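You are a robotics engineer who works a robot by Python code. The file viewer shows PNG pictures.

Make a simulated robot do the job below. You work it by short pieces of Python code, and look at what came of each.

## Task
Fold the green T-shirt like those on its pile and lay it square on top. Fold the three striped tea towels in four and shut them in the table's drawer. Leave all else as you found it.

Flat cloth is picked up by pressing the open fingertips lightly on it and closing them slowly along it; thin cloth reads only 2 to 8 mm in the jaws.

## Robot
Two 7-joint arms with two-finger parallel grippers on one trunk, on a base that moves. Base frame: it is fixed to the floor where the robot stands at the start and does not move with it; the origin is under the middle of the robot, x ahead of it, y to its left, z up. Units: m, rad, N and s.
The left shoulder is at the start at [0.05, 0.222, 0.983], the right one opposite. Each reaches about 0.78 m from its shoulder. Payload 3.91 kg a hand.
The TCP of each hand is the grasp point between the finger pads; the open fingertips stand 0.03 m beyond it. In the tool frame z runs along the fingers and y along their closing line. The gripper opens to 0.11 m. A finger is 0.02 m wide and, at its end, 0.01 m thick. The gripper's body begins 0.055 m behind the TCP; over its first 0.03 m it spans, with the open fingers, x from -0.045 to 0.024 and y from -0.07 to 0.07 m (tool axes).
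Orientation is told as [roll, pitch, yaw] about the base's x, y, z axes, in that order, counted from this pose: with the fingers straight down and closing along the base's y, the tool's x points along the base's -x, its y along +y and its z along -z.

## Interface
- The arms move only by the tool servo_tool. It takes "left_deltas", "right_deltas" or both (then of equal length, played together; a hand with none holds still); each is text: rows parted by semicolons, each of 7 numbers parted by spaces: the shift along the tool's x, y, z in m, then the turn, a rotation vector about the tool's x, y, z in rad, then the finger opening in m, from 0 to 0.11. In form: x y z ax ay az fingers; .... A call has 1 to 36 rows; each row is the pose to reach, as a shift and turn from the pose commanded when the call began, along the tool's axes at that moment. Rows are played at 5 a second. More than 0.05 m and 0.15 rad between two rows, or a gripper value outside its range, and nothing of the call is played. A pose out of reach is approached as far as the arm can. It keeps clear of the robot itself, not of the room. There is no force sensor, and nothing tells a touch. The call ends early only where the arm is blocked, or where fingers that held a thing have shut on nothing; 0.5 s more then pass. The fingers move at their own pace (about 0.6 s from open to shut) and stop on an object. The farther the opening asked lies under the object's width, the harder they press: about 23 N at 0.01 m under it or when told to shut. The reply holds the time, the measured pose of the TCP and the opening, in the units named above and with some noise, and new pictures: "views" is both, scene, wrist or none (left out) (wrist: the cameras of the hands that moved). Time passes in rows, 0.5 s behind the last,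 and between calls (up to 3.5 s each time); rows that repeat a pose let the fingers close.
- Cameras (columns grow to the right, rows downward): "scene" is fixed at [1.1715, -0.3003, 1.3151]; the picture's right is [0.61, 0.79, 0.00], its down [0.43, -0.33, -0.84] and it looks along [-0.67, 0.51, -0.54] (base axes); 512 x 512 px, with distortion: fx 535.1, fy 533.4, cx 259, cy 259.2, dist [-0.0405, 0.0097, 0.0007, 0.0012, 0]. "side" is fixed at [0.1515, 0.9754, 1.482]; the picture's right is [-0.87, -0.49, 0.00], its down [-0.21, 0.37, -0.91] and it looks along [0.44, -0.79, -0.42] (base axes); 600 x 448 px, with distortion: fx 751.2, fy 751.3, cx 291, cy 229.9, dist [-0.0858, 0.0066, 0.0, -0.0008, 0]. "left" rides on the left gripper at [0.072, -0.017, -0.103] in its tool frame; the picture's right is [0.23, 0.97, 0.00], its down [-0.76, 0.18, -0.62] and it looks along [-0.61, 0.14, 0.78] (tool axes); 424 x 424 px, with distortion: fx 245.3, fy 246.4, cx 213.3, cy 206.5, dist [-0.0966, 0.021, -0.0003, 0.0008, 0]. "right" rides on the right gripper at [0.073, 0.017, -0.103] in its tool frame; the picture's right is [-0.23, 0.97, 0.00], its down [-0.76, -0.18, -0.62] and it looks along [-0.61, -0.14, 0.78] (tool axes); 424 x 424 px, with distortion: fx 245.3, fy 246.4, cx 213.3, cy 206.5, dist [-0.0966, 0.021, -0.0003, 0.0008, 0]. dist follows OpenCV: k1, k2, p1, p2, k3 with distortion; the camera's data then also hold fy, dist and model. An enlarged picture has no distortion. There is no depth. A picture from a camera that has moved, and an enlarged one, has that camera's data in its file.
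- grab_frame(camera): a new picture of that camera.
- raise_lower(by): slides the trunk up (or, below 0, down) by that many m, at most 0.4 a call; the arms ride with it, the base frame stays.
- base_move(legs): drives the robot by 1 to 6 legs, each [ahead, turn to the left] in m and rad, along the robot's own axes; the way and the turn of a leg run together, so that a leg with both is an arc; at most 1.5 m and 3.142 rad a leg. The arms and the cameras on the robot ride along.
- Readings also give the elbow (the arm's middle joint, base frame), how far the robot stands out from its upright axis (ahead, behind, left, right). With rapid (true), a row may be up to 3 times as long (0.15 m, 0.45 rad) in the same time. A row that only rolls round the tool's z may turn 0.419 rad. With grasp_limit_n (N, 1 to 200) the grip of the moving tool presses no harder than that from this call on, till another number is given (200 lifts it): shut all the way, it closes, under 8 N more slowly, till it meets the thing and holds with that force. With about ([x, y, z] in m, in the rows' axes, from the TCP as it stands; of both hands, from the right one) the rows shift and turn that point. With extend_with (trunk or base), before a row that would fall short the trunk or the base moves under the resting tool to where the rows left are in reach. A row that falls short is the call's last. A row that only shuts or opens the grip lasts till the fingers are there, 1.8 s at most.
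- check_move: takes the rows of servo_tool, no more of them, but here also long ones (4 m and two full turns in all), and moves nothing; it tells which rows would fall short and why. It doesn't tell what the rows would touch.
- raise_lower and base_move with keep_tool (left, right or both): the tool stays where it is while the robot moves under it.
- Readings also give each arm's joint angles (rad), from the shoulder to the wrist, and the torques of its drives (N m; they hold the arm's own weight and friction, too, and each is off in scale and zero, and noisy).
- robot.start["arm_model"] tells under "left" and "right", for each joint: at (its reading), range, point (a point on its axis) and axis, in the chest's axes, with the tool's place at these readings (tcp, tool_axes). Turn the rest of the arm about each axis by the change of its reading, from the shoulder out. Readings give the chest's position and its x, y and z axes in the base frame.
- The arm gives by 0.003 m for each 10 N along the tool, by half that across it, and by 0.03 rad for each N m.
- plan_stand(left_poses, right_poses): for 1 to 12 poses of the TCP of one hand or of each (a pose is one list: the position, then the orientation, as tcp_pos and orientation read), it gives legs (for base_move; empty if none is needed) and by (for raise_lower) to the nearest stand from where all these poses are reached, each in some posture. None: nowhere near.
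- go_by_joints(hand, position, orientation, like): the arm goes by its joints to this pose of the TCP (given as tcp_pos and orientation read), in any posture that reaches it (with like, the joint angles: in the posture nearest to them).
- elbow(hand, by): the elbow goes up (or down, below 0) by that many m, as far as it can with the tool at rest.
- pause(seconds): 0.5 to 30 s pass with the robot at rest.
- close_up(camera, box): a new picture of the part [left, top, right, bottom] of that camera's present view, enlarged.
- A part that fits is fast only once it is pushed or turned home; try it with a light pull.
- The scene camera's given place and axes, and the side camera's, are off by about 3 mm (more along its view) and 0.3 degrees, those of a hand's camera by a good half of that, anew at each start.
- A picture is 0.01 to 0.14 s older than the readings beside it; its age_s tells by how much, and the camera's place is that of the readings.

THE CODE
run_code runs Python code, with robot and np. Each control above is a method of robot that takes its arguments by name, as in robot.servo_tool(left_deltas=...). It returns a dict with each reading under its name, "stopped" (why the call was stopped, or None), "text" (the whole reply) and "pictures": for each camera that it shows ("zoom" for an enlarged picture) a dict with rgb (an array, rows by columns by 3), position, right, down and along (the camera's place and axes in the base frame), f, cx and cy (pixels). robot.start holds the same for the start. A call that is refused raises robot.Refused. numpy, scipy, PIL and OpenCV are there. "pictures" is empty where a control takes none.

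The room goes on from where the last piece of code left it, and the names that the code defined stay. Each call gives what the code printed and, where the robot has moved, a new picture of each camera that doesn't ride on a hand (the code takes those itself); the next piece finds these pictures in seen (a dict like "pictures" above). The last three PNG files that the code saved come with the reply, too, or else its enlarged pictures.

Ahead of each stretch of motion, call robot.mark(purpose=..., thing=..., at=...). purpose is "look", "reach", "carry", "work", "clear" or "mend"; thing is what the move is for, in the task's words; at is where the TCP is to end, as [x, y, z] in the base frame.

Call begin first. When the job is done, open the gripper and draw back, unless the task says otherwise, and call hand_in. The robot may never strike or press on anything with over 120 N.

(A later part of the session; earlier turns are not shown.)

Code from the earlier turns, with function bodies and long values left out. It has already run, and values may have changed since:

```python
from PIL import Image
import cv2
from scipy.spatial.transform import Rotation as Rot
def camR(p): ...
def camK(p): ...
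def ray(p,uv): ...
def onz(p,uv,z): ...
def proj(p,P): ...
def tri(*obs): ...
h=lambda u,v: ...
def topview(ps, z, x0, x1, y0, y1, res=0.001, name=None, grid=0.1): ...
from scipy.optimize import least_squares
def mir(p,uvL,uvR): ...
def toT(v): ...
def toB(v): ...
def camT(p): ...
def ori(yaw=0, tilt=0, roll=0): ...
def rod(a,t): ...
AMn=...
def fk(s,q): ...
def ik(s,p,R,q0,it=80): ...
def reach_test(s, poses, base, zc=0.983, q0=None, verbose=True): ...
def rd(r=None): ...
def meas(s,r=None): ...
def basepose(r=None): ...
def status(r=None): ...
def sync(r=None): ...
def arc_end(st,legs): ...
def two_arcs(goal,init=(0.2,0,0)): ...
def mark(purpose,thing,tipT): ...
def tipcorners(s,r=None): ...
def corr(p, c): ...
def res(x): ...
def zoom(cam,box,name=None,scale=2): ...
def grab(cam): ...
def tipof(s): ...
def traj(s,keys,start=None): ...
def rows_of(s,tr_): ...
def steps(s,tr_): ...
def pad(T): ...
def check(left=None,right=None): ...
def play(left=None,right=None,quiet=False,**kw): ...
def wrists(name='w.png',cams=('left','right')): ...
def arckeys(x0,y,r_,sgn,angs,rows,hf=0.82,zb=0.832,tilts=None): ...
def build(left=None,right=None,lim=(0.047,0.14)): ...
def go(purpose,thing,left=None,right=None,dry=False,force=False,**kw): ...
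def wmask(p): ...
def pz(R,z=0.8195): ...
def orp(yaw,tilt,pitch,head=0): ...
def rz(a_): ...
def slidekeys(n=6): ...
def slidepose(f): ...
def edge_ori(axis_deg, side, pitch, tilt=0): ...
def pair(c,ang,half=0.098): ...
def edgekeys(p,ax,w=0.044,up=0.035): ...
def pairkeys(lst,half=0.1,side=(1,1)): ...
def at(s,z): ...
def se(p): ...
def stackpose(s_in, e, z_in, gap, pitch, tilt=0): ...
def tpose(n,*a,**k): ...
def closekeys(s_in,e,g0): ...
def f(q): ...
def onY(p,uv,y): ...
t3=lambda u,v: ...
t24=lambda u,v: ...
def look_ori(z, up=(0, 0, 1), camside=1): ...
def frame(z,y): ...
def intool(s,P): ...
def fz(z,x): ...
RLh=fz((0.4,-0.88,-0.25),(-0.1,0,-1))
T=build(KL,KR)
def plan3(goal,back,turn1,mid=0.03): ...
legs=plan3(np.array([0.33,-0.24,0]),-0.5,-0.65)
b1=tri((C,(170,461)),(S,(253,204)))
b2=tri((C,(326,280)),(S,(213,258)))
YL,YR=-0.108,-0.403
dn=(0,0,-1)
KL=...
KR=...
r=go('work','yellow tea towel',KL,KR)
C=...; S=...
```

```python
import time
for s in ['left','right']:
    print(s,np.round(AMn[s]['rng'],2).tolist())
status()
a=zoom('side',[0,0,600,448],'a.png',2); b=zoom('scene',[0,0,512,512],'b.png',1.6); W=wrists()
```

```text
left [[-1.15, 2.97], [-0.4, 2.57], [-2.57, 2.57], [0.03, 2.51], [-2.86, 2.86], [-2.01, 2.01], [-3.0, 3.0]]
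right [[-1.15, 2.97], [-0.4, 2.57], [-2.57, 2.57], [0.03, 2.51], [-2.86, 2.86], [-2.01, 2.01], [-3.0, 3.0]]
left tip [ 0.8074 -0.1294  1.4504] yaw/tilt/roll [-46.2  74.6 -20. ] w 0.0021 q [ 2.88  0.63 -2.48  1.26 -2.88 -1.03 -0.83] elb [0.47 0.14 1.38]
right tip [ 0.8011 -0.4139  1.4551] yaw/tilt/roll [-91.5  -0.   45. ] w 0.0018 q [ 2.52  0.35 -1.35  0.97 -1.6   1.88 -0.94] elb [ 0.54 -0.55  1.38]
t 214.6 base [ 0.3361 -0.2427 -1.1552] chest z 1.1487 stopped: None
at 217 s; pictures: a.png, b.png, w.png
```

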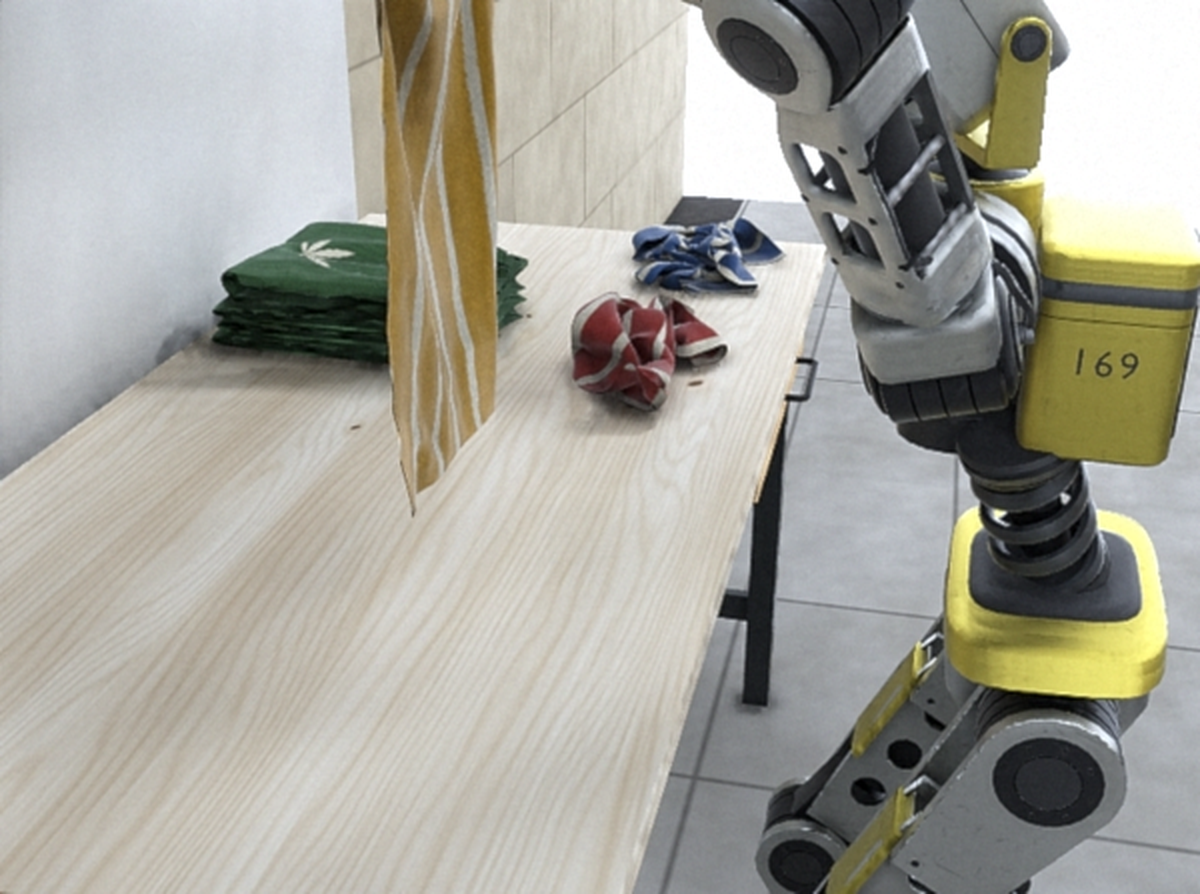

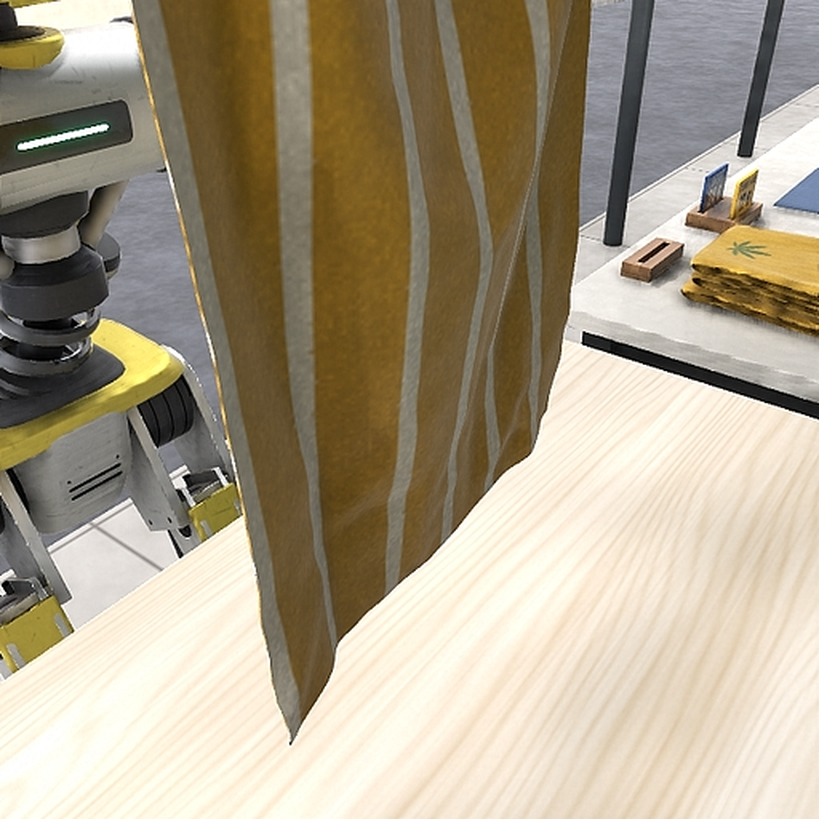

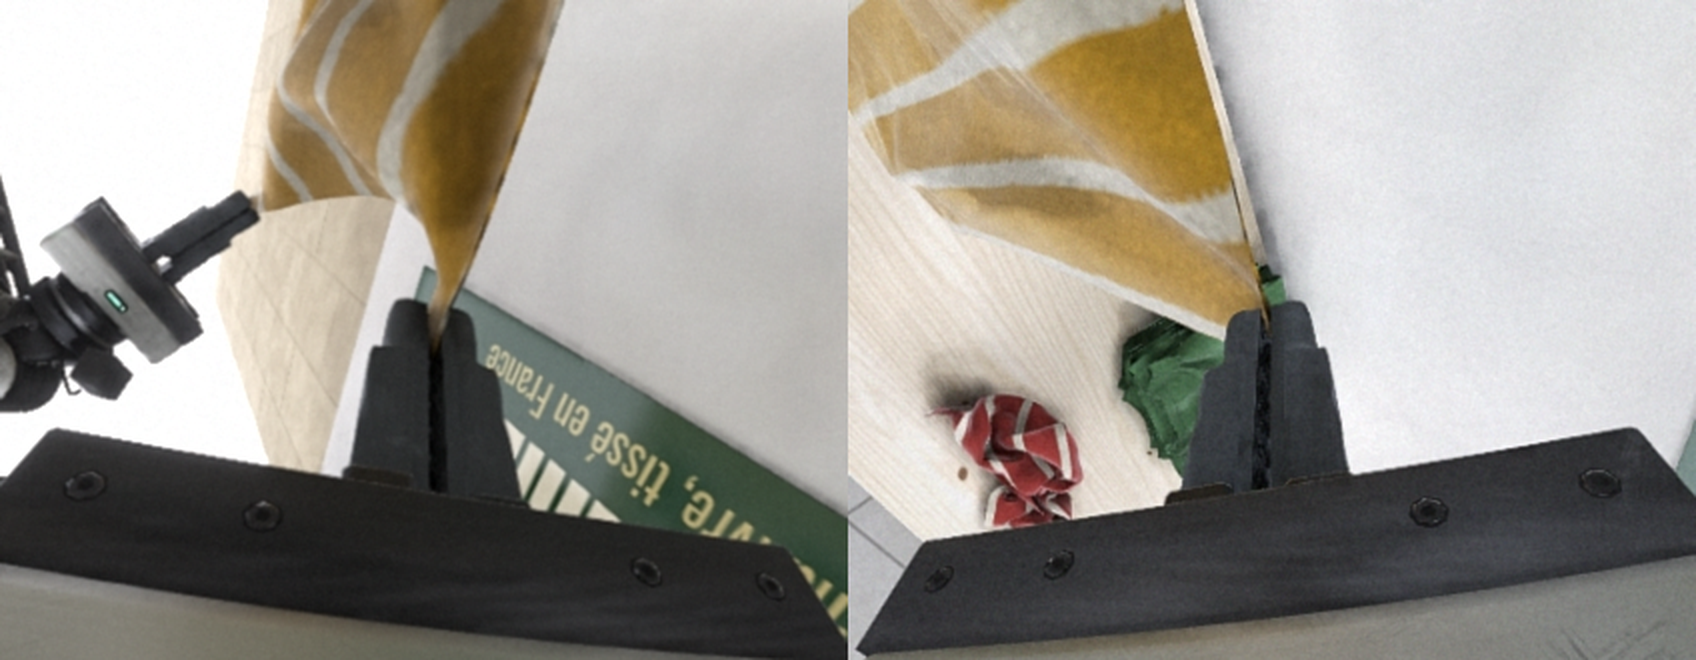

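```python
from scipy.optimize import least_squares
def chestT():
    r=rd();b=basepose(r);o=toT(r['chest position']);return o,rz(b[2]) if False else Rot.from_euler('z',b[2],degrees=True).as_matrix()
def opt_path(s,tips,Rdes,q0,qend=None,wo=0.03,ws=0.05,margin=0.15,init=None):
    o,Rb=chestT();N=len(tips);m=AMn[s];lo,hi=m['rng'][:,0],m['rng'][:,1];mid=(lo+hi)/2
    X0=np.array([q0+(qend-q0)*min(1,(i+1)/(0.5*N)) for i in range(N)]) if init is None else init
    wo=np.ones(N)*wo
    def res(x):
        Q=x.reshape(N,7);out=[]
        for i in range(N):
            p,R,pts,_=fk(s,Q[i]);p=Rb@p+o;R=Rb@R
            out.append(np.r_[3*(p+0.03*R[:,2]-tips[i]),wo[i]*Rot.from_matrix(R@Rdes[i].T).as_rotvec(),ws*(Q[i]-(Q[i-1] if i else q0)),0.3*np.maximum(0,np.abs(Q[i]-mid)-(hi-lo)/2+margin)])
        return np.concatenate(out)
    S=np.zeros((N*20,N*7),bool)
    for i in range(N):
        S[i*20:(i+1)*20,max(0,i-1)*7:(i+1)*7]=True
    r=least_squares(res,X0.ravel(),jac_sparsity=S,max_nfev=60);Q=r.x.reshape(N,7);out=[]
    for q in Q:
        p,R,pts,_=fk(s,q);out.append((Rb@p+o+0.03*(Rb@R)[:,2],Rb@R,Rb@pts[3]+o))
    return Q,out
TH1=22.;u=np.array([np.cos(np.radians(TH1)),np.sin(np.radians(TH1)),0]);v=np.array([-u[1],u[0],0]);ez=np.array([0,0,1.])
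C=np.array([0.795,-0.24,0]);F=C+0.1375*u
path=[(0.04,0.57),(0.008,0.537),(-0.11,0.445),(-0.22,0.35),(-0.295,0.265),(-0.2,0.22),(-0.1,0.14),(-0.03,0.06),(-0.015,0.025)]
PL=[F+s_*u+0.146*v+ez*(0.82+z_-0.012*(z_>0.2)) for s_,z_ in path];PR=[F+s_*u-0.146*v+ez*(0.82+z_) for s_,z_ in path]
print(np.round(PL,3));print(np.round(PR,3))
qL=np.array(rd()['left_joint angles']);o,Rb=chestT();print(o)
p,R,_,_=fk('left',qL);print(Rb@p+o,meas('left')[0])
Rd=[fz(-v,-ez)]*4+[fz(-v-0.5*ez,-ez-0.3*u),fz(-v-0.7*ez,-ez-0.7*u),fz(-v-1.0*ez,-ez-1.5*u),fz(-v-1.2*ez+0.2*u,-u),fz(-v-1.3*ez+0.2*u,-u)]
tr=traj('left',[(n,p_,R_,None) for n,p_,R_ in zip([4,1,3,3,2,2,2,2,1],PL,Rd)])
Q,out=opt_path('left',[t[0] for t in tr],[t[1] for t in tr],qL,np.array([2.3,0.5,-1.5,1.2,-1.2,1.0,-1.5]))
for q,(t_,R_,e_),t0 in zip(Q,out,tr):print(np.round(t_,3),'z',np.round(R_[:,2],2),'x',np.round(R_[:,0],2),np.round(q,2),'dev %.0f'%np.degrees(Rot.from_matrix(R_@t0[1].T).magnitude()),np.round(e_,2))
```

```text
[[ 0.905 -0.038  1.378]
 [ 0.875 -0.05   1.345]
 [ 0.766 -0.094  1.253]
 [ 0.664 -0.136  1.158]
 [ 0.594 -0.164  1.073]
 [ 0.682 -0.128  1.028]
 [ 0.775 -0.091  0.96 ]
 [ 0.84  -0.064  0.88 ]
 [ 0.854 -0.059  0.845]]
[[ 1.014 -0.309  1.39 ]
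 [ 0.985 -0.321  1.357]
 [ 0.875 -0.365  1.265]
 [ 0.773 -0.406  1.17 ]
 [ 0.704 -0.434  1.085]
 [ 0.792 -0.399  1.04 ]
 [ 0.884 -0.361  0.96 ]
 [ 0.949 -0.335  0.88 ]
 [ 0.963 -0.329  0.845]]
[ 0.3338 -0.242   1.1487]
[ 0.7955 -0.1013  1.4581] [ 0.796  -0.1027  1.4579]
[ 0.823 -0.115  1.444] z [ 0.34 -0.94 -0.04] x [-0.1  0.  -1. ] [ 2.77  0.75 -2.42  1.34 -2.72 -0.92 -1.06] dev 10 [0.49 0.17 1.35]
[ 0.856 -0.084  1.427] z [ 0.43 -0.9   0.09] x [ 0.01 -0.09 -1.  ] [ 2.7   0.85 -2.42  1.4  -2.63 -0.79 -1.29] dev 12 [0.49 0.19 1.33]
[ 0.89  -0.052  1.403] z [ 0.54 -0.82  0.18] x [ 0.09 -0.16 -0.98] [ 2.63  0.93 -2.41  1.47 -2.51 -0.63 -1.53] dev 18 [0.5  0.21 1.31]
[ 0.905 -0.038  1.378] z [ 0.63 -0.74  0.24] x [ 0.13 -0.2  -0.97] [ 2.57  1.01 -2.36  1.58 -2.36 -0.46 -1.77] dev 23 [0.5  0.22 1.28]
[ 0.875 -0.05   1.345] z [ 0.65 -0.72  0.26] x [ 0.13 -0.23 -0.96] [ 2.54  1.15 -2.3   1.81 -2.21 -0.31 -2.01] dev 25 [0.48 0.24 1.25]
[ 0.84  -0.064  1.314] z [ 0.68 -0.7   0.22] x [ 0.08 -0.23 -0.97] [ 2.51  1.29 -2.22  2.03 -2.02 -0.13 -2.25] dev 26 [0.46 0.26 1.22]
[ 0.803 -0.08   1.284] z [ 0.71 -0.7   0.12] x [-0.   -0.17 -0.99] [ 2.49  1.4  -2.12  2.22 -1.8   0.09 -2.47] dev 25 [0.44 0.27 1.2 ]
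[ 0.766 -0.094  1.253] z [ 0.69 -0.72 -0.04] x [-0.13 -0.06 -0.99] [ 2.46  1.47 -2.01  2.34 -1.55  0.32 -2.66] dev 23 [0.43 0.27 1.18]
[ 0.732 -0.108  1.223] z [ 0.61 -0.75 -0.25] x [-0.29  0.08 -0.95] [ 2.44  1.47 -1.9   2.37 -1.29  0.56 -2.79] dev 25 [0.43 0.27 1.18]
[ 0.698 -0.122  1.192] z [ 0.48 -0.76 -0.43] x [-0.44  0.22 -0.87] [ 2.39  1.43 -1.81  2.37 -1.09  0.76 -2.85] dev 32 [0.44 0.27 1.19]
[ 0.664 -0.136  1.158] z [ 0.3  -0.75 -0.59] x [-0.57  0.35 -0.74] [ 2.33  1.36 -1.75  2.37 -0.95  0.9  -2.86] dev 43 [0.46 0.26 1.2 ]
[ 0.621 -0.153  1.114] z [ 0.05 -0.7  -0.72] x [-0.66  0.51 -0.54] [ 2.23  1.25 -1.74  2.38 -0.82  1.01 -2.86] dev 43 [0.48 0.25 1.21]
[ 0.595 -0.164  1.073] z [-0.14 -0.65 -0.75] x [-0.71  0.59 -0.38] [ 2.11  1.17 -1.77  2.38 -0.78  1.02 -2.85] dev 37 [0.51 0.24 1.21]
[ 0.627 -0.15   1.05 ] z [-0.05 -0.69 -0.72] x [-0.78  0.48 -0.4 ] [ 2.04  1.25 -1.83  2.37 -0.89  0.95 -2.85] dev 27 [0.5  0.25 1.2 ]
[ 0.682 -0.128  1.028] z [ 0.07 -0.72 -0.69] x [-0.86  0.3  -0.4 ] [ 1.97  1.29 -1.88  2.27 -0.98  0.86 -2.83] dev 16 [0.49 0.26 1.18]
[ 0.731 -0.109  0.996] z [ 0.15 -0.71 -0.68] x [-0.93  0.13 -0.34] [ 1.89  1.27 -1.94  2.14 -1.01  0.78 -2.78] dev 9 [0.5  0.26 1.18]
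[ 0.775 -0.091  0.96 ] z [ 0.21 -0.69 -0.69] x [-0.97 -0.04 -0.26] [ 1.81  1.2  -1.98  1.99 -1.02  0.7  -2.72] dev 4 [0.52 0.25 1.17]
[ 0.812 -0.075  0.92 ] z [ 0.27 -0.66 -0.7 ] x [-0.96 -0.2  -0.17] [ 1.73  1.13 -2.02  1.85 -1.01  0.61 -2.64] dev 6 [0.54 0.24 1.16]
[ 0.84  -0.064  0.88 ] z [ 0.3  -0.62 -0.72] x [-0.94 -0.33 -0.11] [ 1.65  1.05 -2.04  1.73 -1.    0.53 -2.58] dev 8 [0.56 0.23 1.15]
[ 0.854 -0.059  0.845] z [ 0.32 -0.58 -0.75] x [-0.92 -0.37 -0.1 ] [ 1.59  0.98 -2.07  1.64 -1.01  0.48 -2.56] dev 6 [0.57 0.21 1.14]
at 217 s; pictures: none, as the robot has not moved
```

```python
C=np.array([0.805,-0.24,0]);F=C+0.1375*u
path=[(0.035,0.57),(0.008,0.537),(-0.11,0.445),(-0.21,0.36),(-0.28,0.28),(-0.2,0.22),(-0.1,0.14),(-0.03,0.06),(-0.015,0.025)]
PL=[F+s_*u+0.146*v+ez*(0.82+z_-0.012*(z_>0.2)) for s_,z_ in path];PR=[F+s_*u-0.146*v+ez*(0.82+z_) for s_,z_ in path]
RL=[fz((0.7,-0.65,0.28),(0.13,-0.2,-0.97)),fz((0.72,-0.63,0.26),(0.13,-0.23,-0.96)),fz((0.69,-0.70,-0.15),(-0.13,-0.0,-0.99)),fz((0.4,-0.72,-0.55),(-0.5,0.35,-0.8)),fz((0.15,-0.66,-0.73),(-0.7,0.5,-0.5)),
    fz((0.15,-0.7,-0.69),(-0.86,0.3,-0.4)),fz((0.21,-0.69,-0.69),(-0.97,-0.04,-0.26)),fz((0.3,-0.62,-0.72),(-0.94,-0.33,-0.11)),fz((0.32,-0.58,-0.75),(-0.92,-0.37,-0.1))]
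RR=[orp(-90,0,p_,TH1) for p_ in (55,55,45,30,15,15,15,18,20)]
ns=[6,2,4,4,3,2,2,2,1]
KL=[(n,p_,R_,None) for n,p_,R_ in zip(ns,PL,RL)];KR=[(n,p_,R_,None) for n,p_,R_ in zip(ns,PR,RR)]
go('work','yellow towel',KL,KR,dry=True)
go('work','yellow towel',KL,None,dry=True)
go('work','yellow towel',None,KR,dry=True)
```

```text
rows 31 {'left': array([0.042, 0.129]), 'right': array([0.045, 0.098])}
left hand would fall short: row 13, 14, 15, 16, 17, 18, 19, 20, 21, 22, 23, 24, 25, 26, 27, 28, 29, 30, 31 (row 13: joint 3, 5 at its end (1 is at the shoulder); short by 0.03 m and 0.087 rad; another posture of the arm reaches the last pose; with extend_with the robot looks for a place from which the rows are in reach)
right hand would fall short: row 6, 7, 8, 9 (row 6: the arm is stretched; short by 0.027 m and 0.035 rad; another posture of the arm reaches the last pose; with extend_with the robot looks for a place from which the rows are in reach)
NOT PLAYED
rows 29 {'left': array([0.042, 0.136])}
left hand would fall short: row 11, 12, 13, 14, 15, 16, 17, 18, 19, 20, 21, 22, 23, 24, 25, 26, 27, 28, 29 (row 11: joint 3, 5 at its end (1 is at the shoulder); short by 0.03 m and 0.087 rad; another posture of the arm reaches the last pose; with extend_with the robot looks for a place from which the rows are in reach)
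NOT PLAYED
rows 31 {'right': array([0.045, 0.098])}
right hand would fall short: row 6, 7, 8, 9 (row 6: the arm is stretched; short by 0.027 m and 0.035 rad; another posture of the arm reaches the last pose; with extend_with the robot looks for a place from which the rows are in reach)
NOT PLAYED
at 217 s; pictures: scene, side
```

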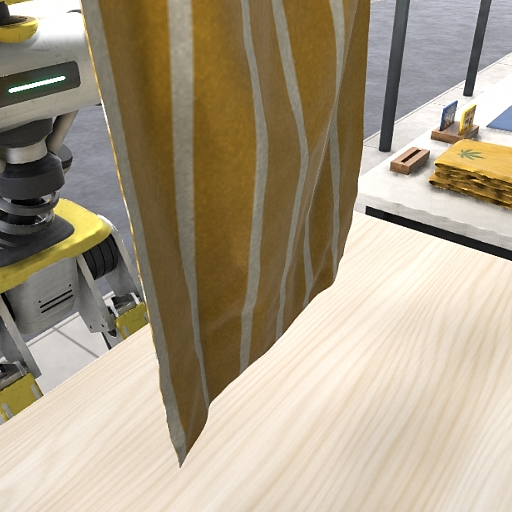

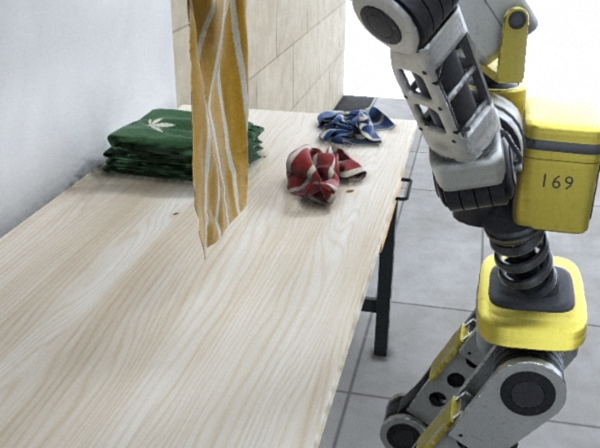

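```python
def zdir(az,el): az,el=np.radians([az,el]);return np.array([np.cos(el)*np.cos(az),np.cos(el)*np.sin(az),np.sin(el)])
def qcheck(left=None,right=None):
    T=build(left,right);T,n=pad(T)
    idx=np.unique(np.round(np.linspace(0,n-1,min(n,36))).astype(int))
    r=robot.check_move(**{s+'_deltas':rows_of(s,[v_[i] for i in idx]) for s,v_ in T.items()});return n,r['text']
import re
def short(t):
    t=re.sub(r'row (\d+)(, \d+)*(, \d+) ',lambda m:'row %s..%s '%(m.group(1),m.group(3)[2:]),t)
    return t.replace('; with extend_with the robot looks for a place from which the rows are in reach','').replace(' (1 is at the shoulder)','').replace('\n',' | ')
t0=time.time()
for a1 in (-40,-28,-15):
  for e1 in (-8,5,18):
    for a3 in (-45,-30):
        RL[0]=fz(zdir(a1-5,e1),-ez);RL[1]=fz(zdir(a1,e1-5),-ez);RL[2]=fz(zdir(a3,-25),-ez)
        KL=[(n,p_,R_,None) for n,p_,R_ in zip(ns,PL,RL)]
        n,t=qcheck(KL);print(a1,e1,a3,n,short(t)[:170])
print(time.time()-t0)
```

```text
-40 -8 -45 29 left hand would fall short: row 3..29 (row 3: joint 3, 5 at its end; short by 0.022 m and 0.052 rad; another posture of the arm reaches the last pose)
-40 -8 -30 29 left hand would fall short: row 3..29 (row 3: joint 3, 5 at its end; short by 0.022 m and 0.052 rad; another posture of the arm reaches the last pose)
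-40 5 -45 29 left hand would fall short: row 8..29 (row 8: joint 3, 5 at its end; short by 0.004 m and 0.017 rad; another posture of the arm reaches the last pose)
-40 5 -30 29 left hand would fall short: row 8..29 (row 8: joint 3, 5 at its end; short by 0.004 m and 0.017 rad; another posture of the arm reaches the last pose)
-40 18 -45 31 left hand would fall short: row 10..31 (row 10: joint 3 at its end; short by 0.007 m and 0.035 rad; another posture of the arm reaches the last pose)
-40 18 -30 31 every row is in reach
-28 -8 -45 29 left hand would fall short: row 2..29 (row 2: joint 1, 3, 5 at its end; short by 0.017 m and 0.07 rad; another posture of the arm reaches the last pose)
-28 -8 -30 29 left hand would fall short: row 2..29 (row 2: joint 1, 3, 5 at its end; short by 0.017 m and 0.07 rad; another posture of the arm reaches the last pose)
-28 5 -45 30 left hand would fall short: row 3..5 (row 3: joint 1, 3, 5 at its end; short by 0.033 m and 0.122 rad; another posture of the arm reaches the last pose)
-28 5 -30 29 left hand would fall short: row 3..5 (row 3: joint 1, 3, 5 at its end; short by 0.033 m and 0.122 rad; another posture of the arm reaches the last pose)
-28 18 -45 32 every row is in reach
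-28 18 -30 32 every row is in reach
-15 -8 -45 31 left hand would fall short: row 2..31 (row 2: joint 1, 3, 5 at its end; short by 0.015 m and 0.087 rad; another posture of the arm reaches the last pose)
-15 -8 -30 30 left hand would fall short: row 2..30 (row 2: joint 1, 3, 5 at its end; short by 0.015 m and 0.087 rad; another posture of the arm reaches the last pose)
-15 5 -45 33 left hand would fall short: row 2..33 (row 2: joint 1, 3, 5 at its end; short by 0.006 m and 0.035 rad; another posture of the arm reaches the last pose)
-15 5 -30 31 left hand would fall short: row 2..31 (row 2: joint 1, 3, 5 at its end; short by 0.006 m and 0.035 rad; another posture of the arm reaches the last pose)
-15 18 -45 35 left hand would fall short: row 3..4 (row 3: joint 1, 3, 5 at its end; short by 0.008 m and 0.052 rad; another posture of the arm reaches the last pose)
-15 18 -30 34 left hand would fall short: row 3..4 (row 3: joint 1, 3, 5 at its end; short by 0.008 m and 0.052 rad; another posture of the arm reaches the last pose)
2.4426820278167725
at 217 s; pictures: scene, side
```

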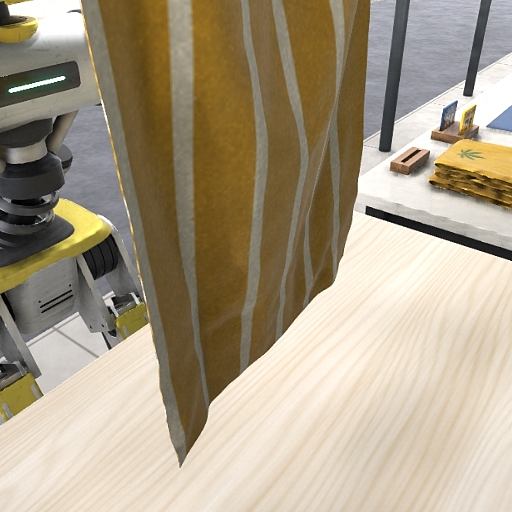

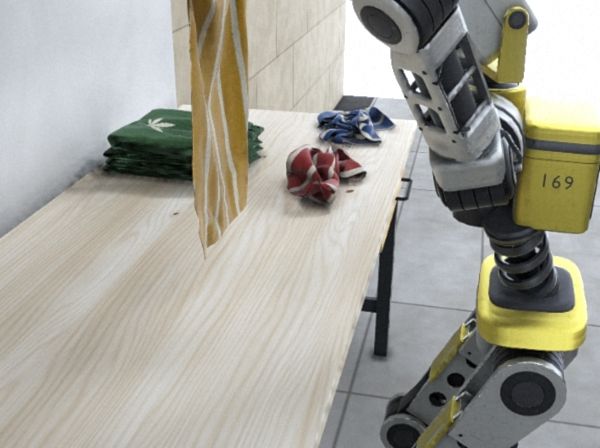

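```python
RL[0]=fz(zdir(-34,19),-ez);RL[1]=fz(zdir(-29,13),-ez);RL[2]=fz(zdir(-36,-25),-ez)
RR=[orp(-90,0,p_,TH1) for p_ in (68,66,50,32,18,15,15,18,20)]
ns=[8,3,5,4,3,2,2,2,1]
KL=[(n,p_,R_,None) for n,p_,R_ in zip(ns,PL,RL)];KR=[(n,p_,R_,None) for n,p_,R_ in zip(ns,PR,RR)]
n,t=qcheck(KL,KR);print(n,short(t))
if 'every row' in t:
    go('work','yellow tea towel',KL[:5],KR[:5])
    a=zoom('side',[0,0,600,448],'a.png',2); b=zoom('scene',[0,0,512,512],'b.png',1.6); W=wrists()
```

```text
34 every row is in reach
rows 24 {'left': array([0.041, 0.132]), 'right': array([0.045, 0.091])}
every row is in reach
left tip [ 0.6181 -0.1586  1.0882] yaw/tilt/roll [-33.1  33.8 -28.3] w 0.0021 q [ 2.31  1.26 -1.85  2.51 -1.02  0.9  -2.64] elb [0.48 0.25 1.22]
right tip [ 0.7277 -0.4287  1.0998] yaw/tilt/roll [-68.1  -0.2  18.1] w 0.0018 q [ 1.96  0.96 -1.42  2.09 -1.36  1.62 -0.8 ] elb [ 0.54 -0.7   1.22]
t 222.8 base [ 0.3361 -0.2427 -1.1552] chest z 1.1485 stopped: None
lag {'left': array([-0.0001, -0.0005,  0.0001]), 'right': array([ 0.0001, -0.    , -0.0002])}
at 224 s; pictures: scene, side, a.png, b.png, w.png
```

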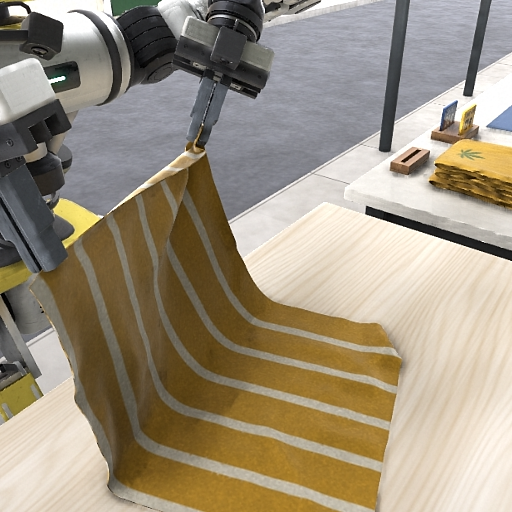

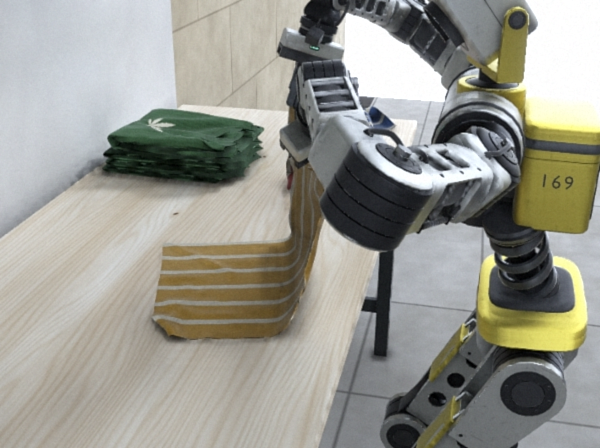

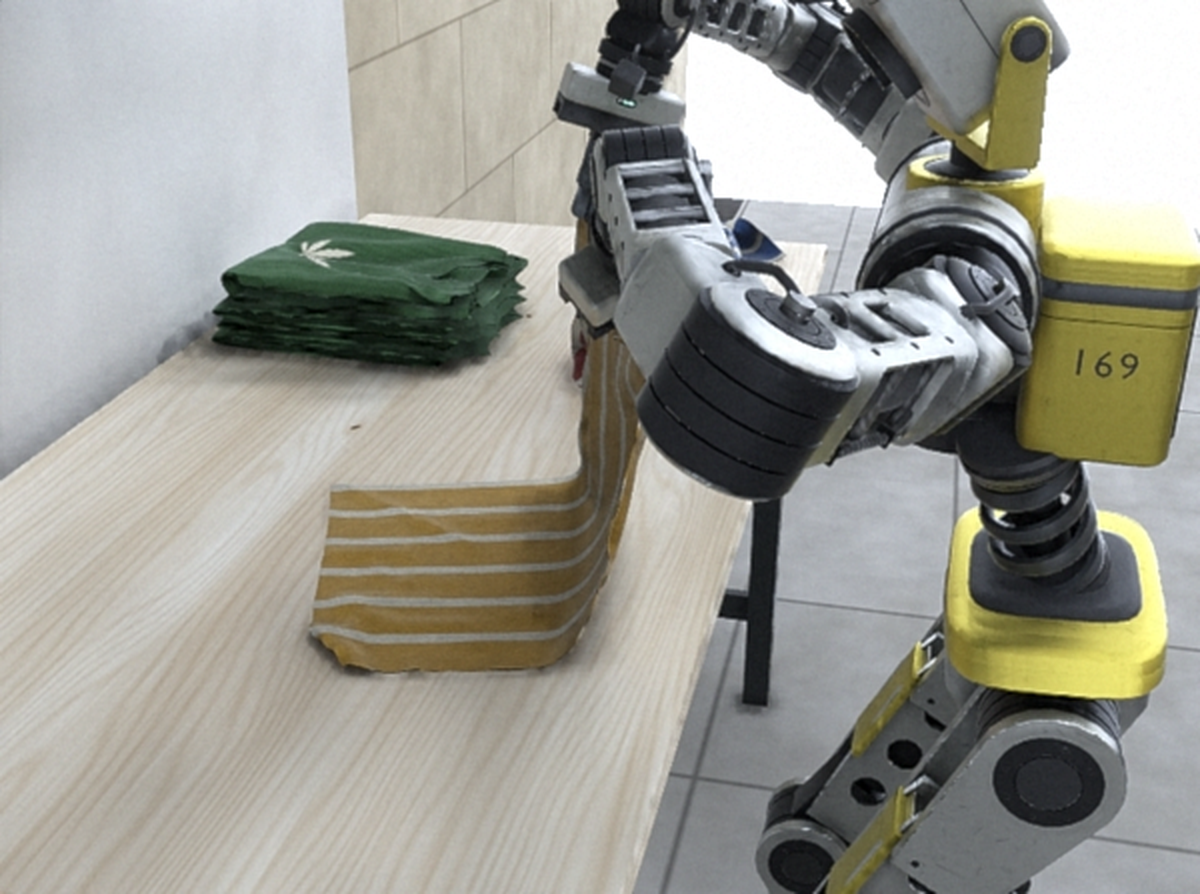

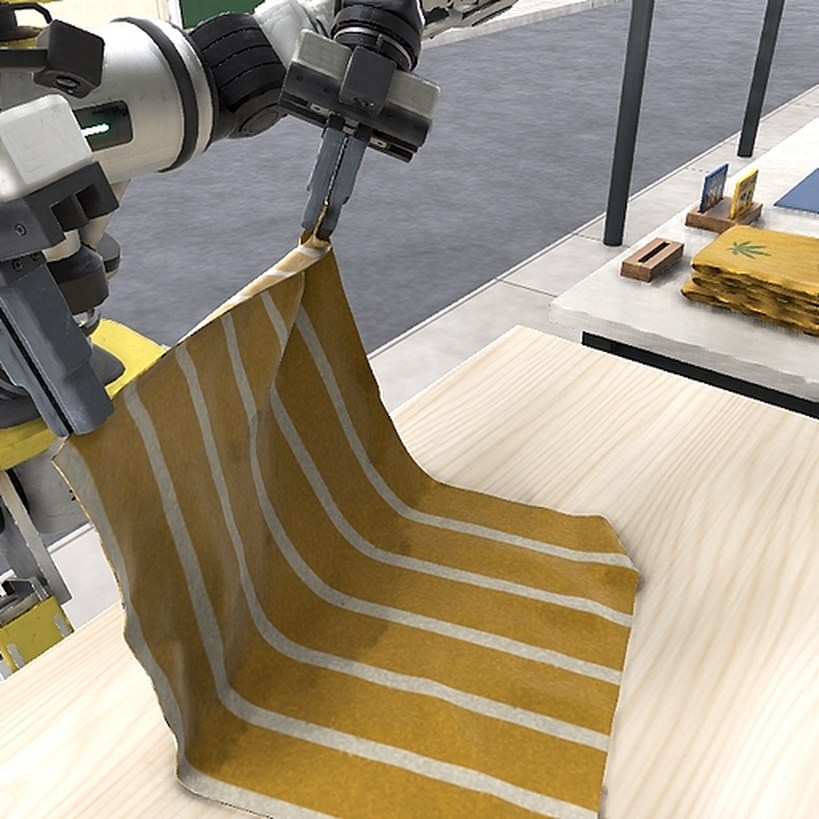

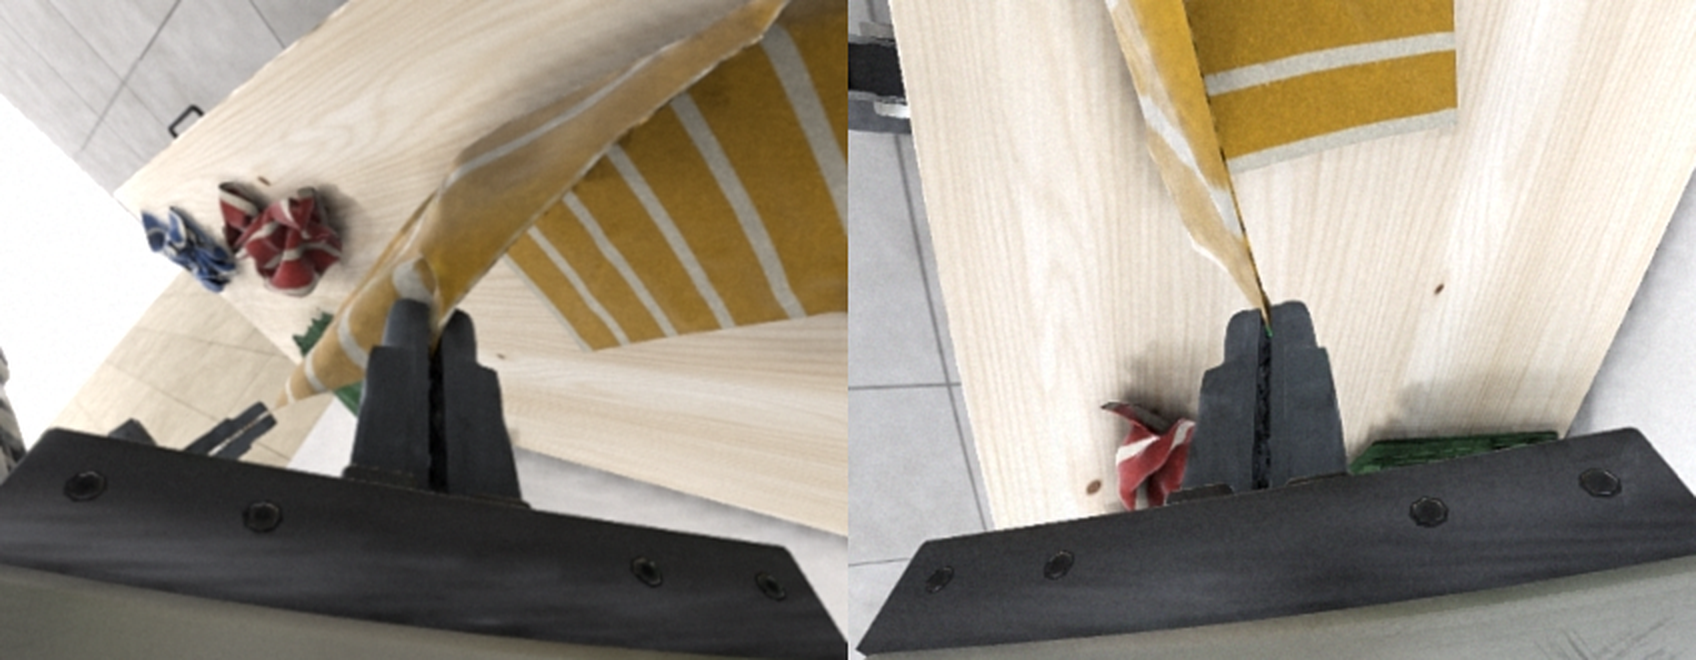

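```python
z1=zoom('side',[135,290,215,350],None);z2=zoom('scene',[340,290,440,390],None);z3=zoom('scene',[150,110,250,210],None)
ims=[cv2.resize(z_['rgb'],(int(z_['rgb'].shape[1]*520/z_['rgb'].shape[0]),520),interpolation=cv2.INTER_CUBIC) for z_ in (z1,z2,z3)]
Image.fromarray(np.hstack(ims)).save('a.png')
sc=grab('scene');sd=zoom('side',[100,200,380,400])
t1=topview([sc],0.822,0.58,1.08,-0.5,0.08,0.0008,None,0.05);t2=topview([sd],0.822,0.58,1.08,-0.5,0.08,0.0008,None,0.05)
Image.fromarray(np.hstack([t1,t2])).save('b.png')
```

```text
at 224 s; pictures: a.png, b.png
```

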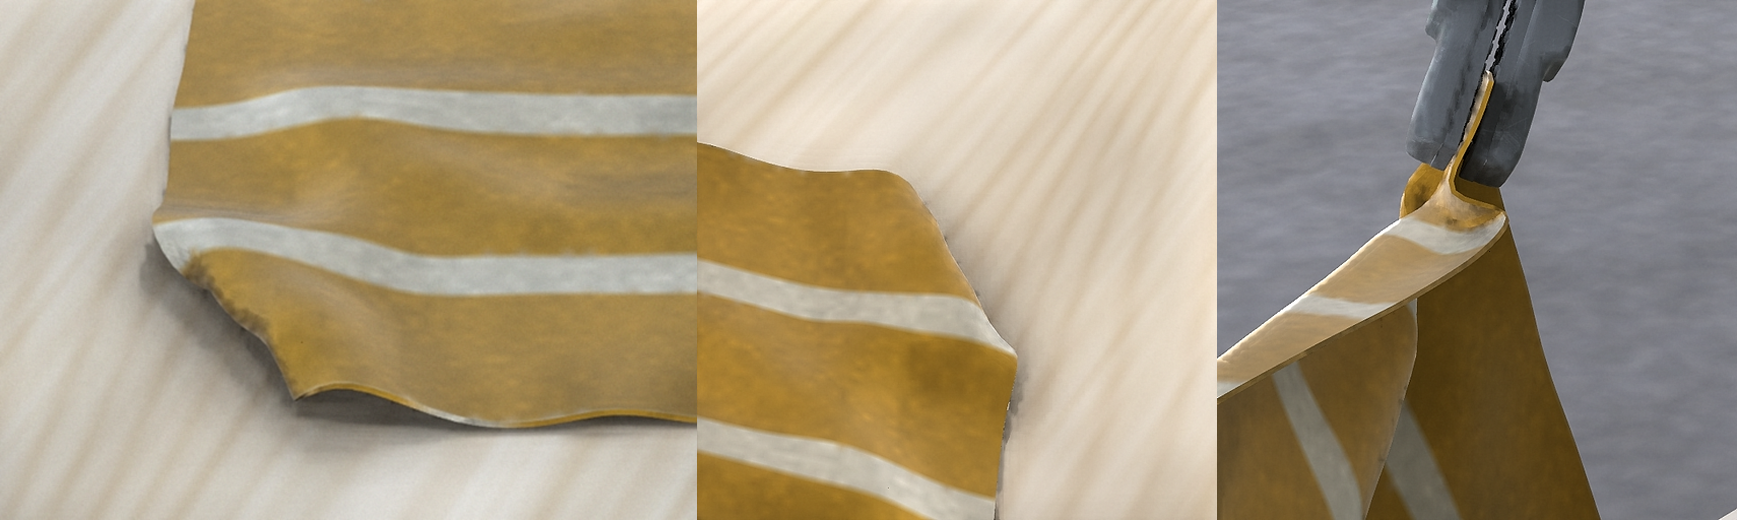

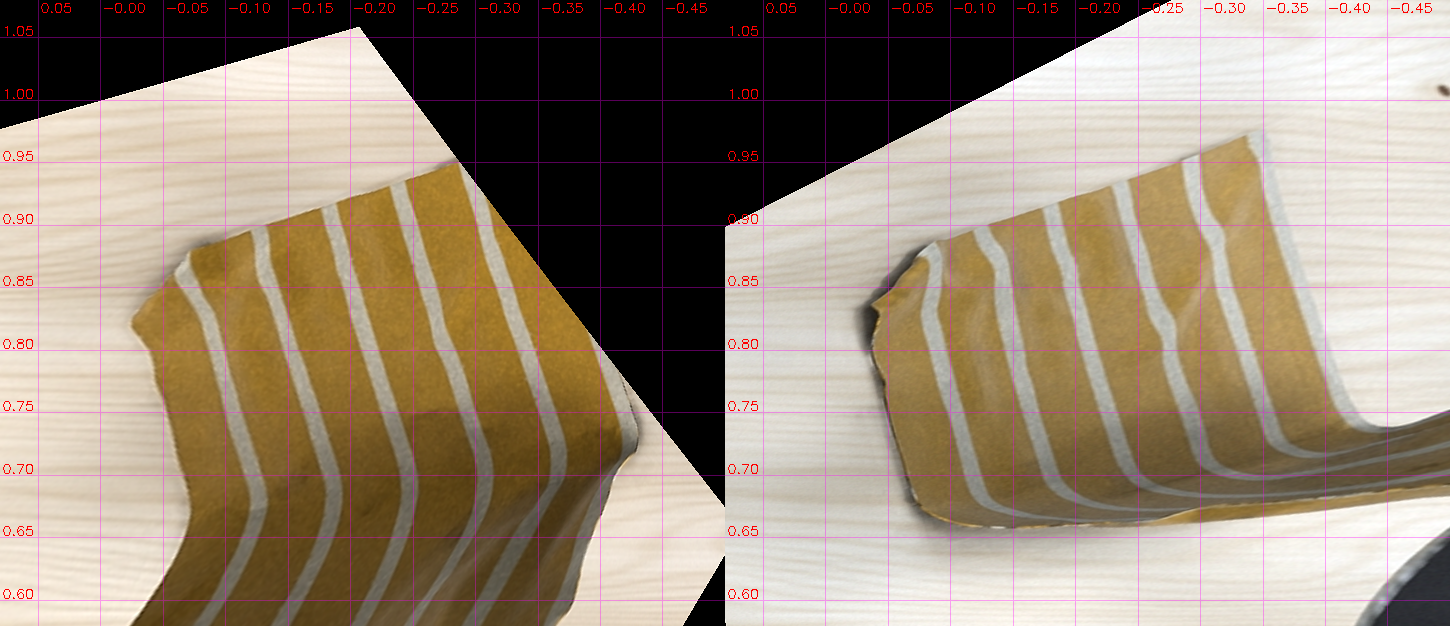

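```python
TH1=19.;u=np.array([np.cos(np.radians(TH1)),np.sin(np.radians(TH1)),0]);v=np.array([-u[1],u[0],0])
EL=np.array([0.859,-0.051,0]);ER=np.array([0.955,-0.334,0]);print(np.linalg.norm(EL-ER))
arc=[(-0.19,0.215),(-0.10,0.135),(-0.03,0.055),(0.0,0.0)]
KL=[(n,EL+s_*u+ez*(0.842+z_*0.93),R_,None) for n,(s_,z_),R_ in zip([4,3,3,4],arc,[RL[5],RL[6],fz(-v*0.7-0.72*ez+0.05*u,-u-0.1*ez),fz(-v*0.68-0.74*ez+0.05*u,-u-0.05*ez)])]
KR=[(n,ER+s_*u+ez*(0.832+z_),orp(-90,0,p_,TH1),None) for n,(s_,z_),p_ in zip([4,3,3,4],arc,[8,2,5,8])]
n,t=qcheck(KL,KR);print(n,short(t))
if 'every row' not in t:
    KR=[(n,ER+s_*u+ez*(0.832+z_),orp(-90,0,p_,TH1),None) for n,(s_,z_),p_ in zip([4,3,3,4],arc,[10,8,12,16])]
    n,t=qcheck(KL,KR);print(n,short(t))
if 'every row' in t:
    go('work','yellow tea towel',KL,KR)
    a=zoom('side',[100,180,380,390],'a.png',2); b=zoom('scene',[60,180,512,512],'b.png',2); W=wrists()
```

```text
0.29883942176359535
14 every row is in reach
rows 14 {'left': array([0.042, 0.128]), 'right': array([0.045, 0.053])}
every row is in reach
left tip [ 0.8595 -0.0511  0.8421] yaw/tilt/roll [ 19.4   3.4 -42.4] w 0.0021 q [ 1.54  0.98 -2.01  1.53 -0.83  0.58 -2.77] elb [0.58 0.21 1.13]
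right tip [ 0.9555 -0.3341  0.8328] yaw/tilt/roll [-70.9  -0.1   8. ] w 0.0018 q [ 1.43  0.06 -1.68  0.62 -1.58  1.25 -1.36] elb [ 0.67 -0.47  1.1 ]
t 226.9 base [ 0.3362 -0.2427 -1.1552] chest z 1.149 stopped: None
lag {'left': array([ 0.0006, -0.0001,  0.0001]), 'right': array([ 0.0005, -0.0001,  0.0008])}
at 227 s; pictures: scene, side, a.png, b.png, w.png
```

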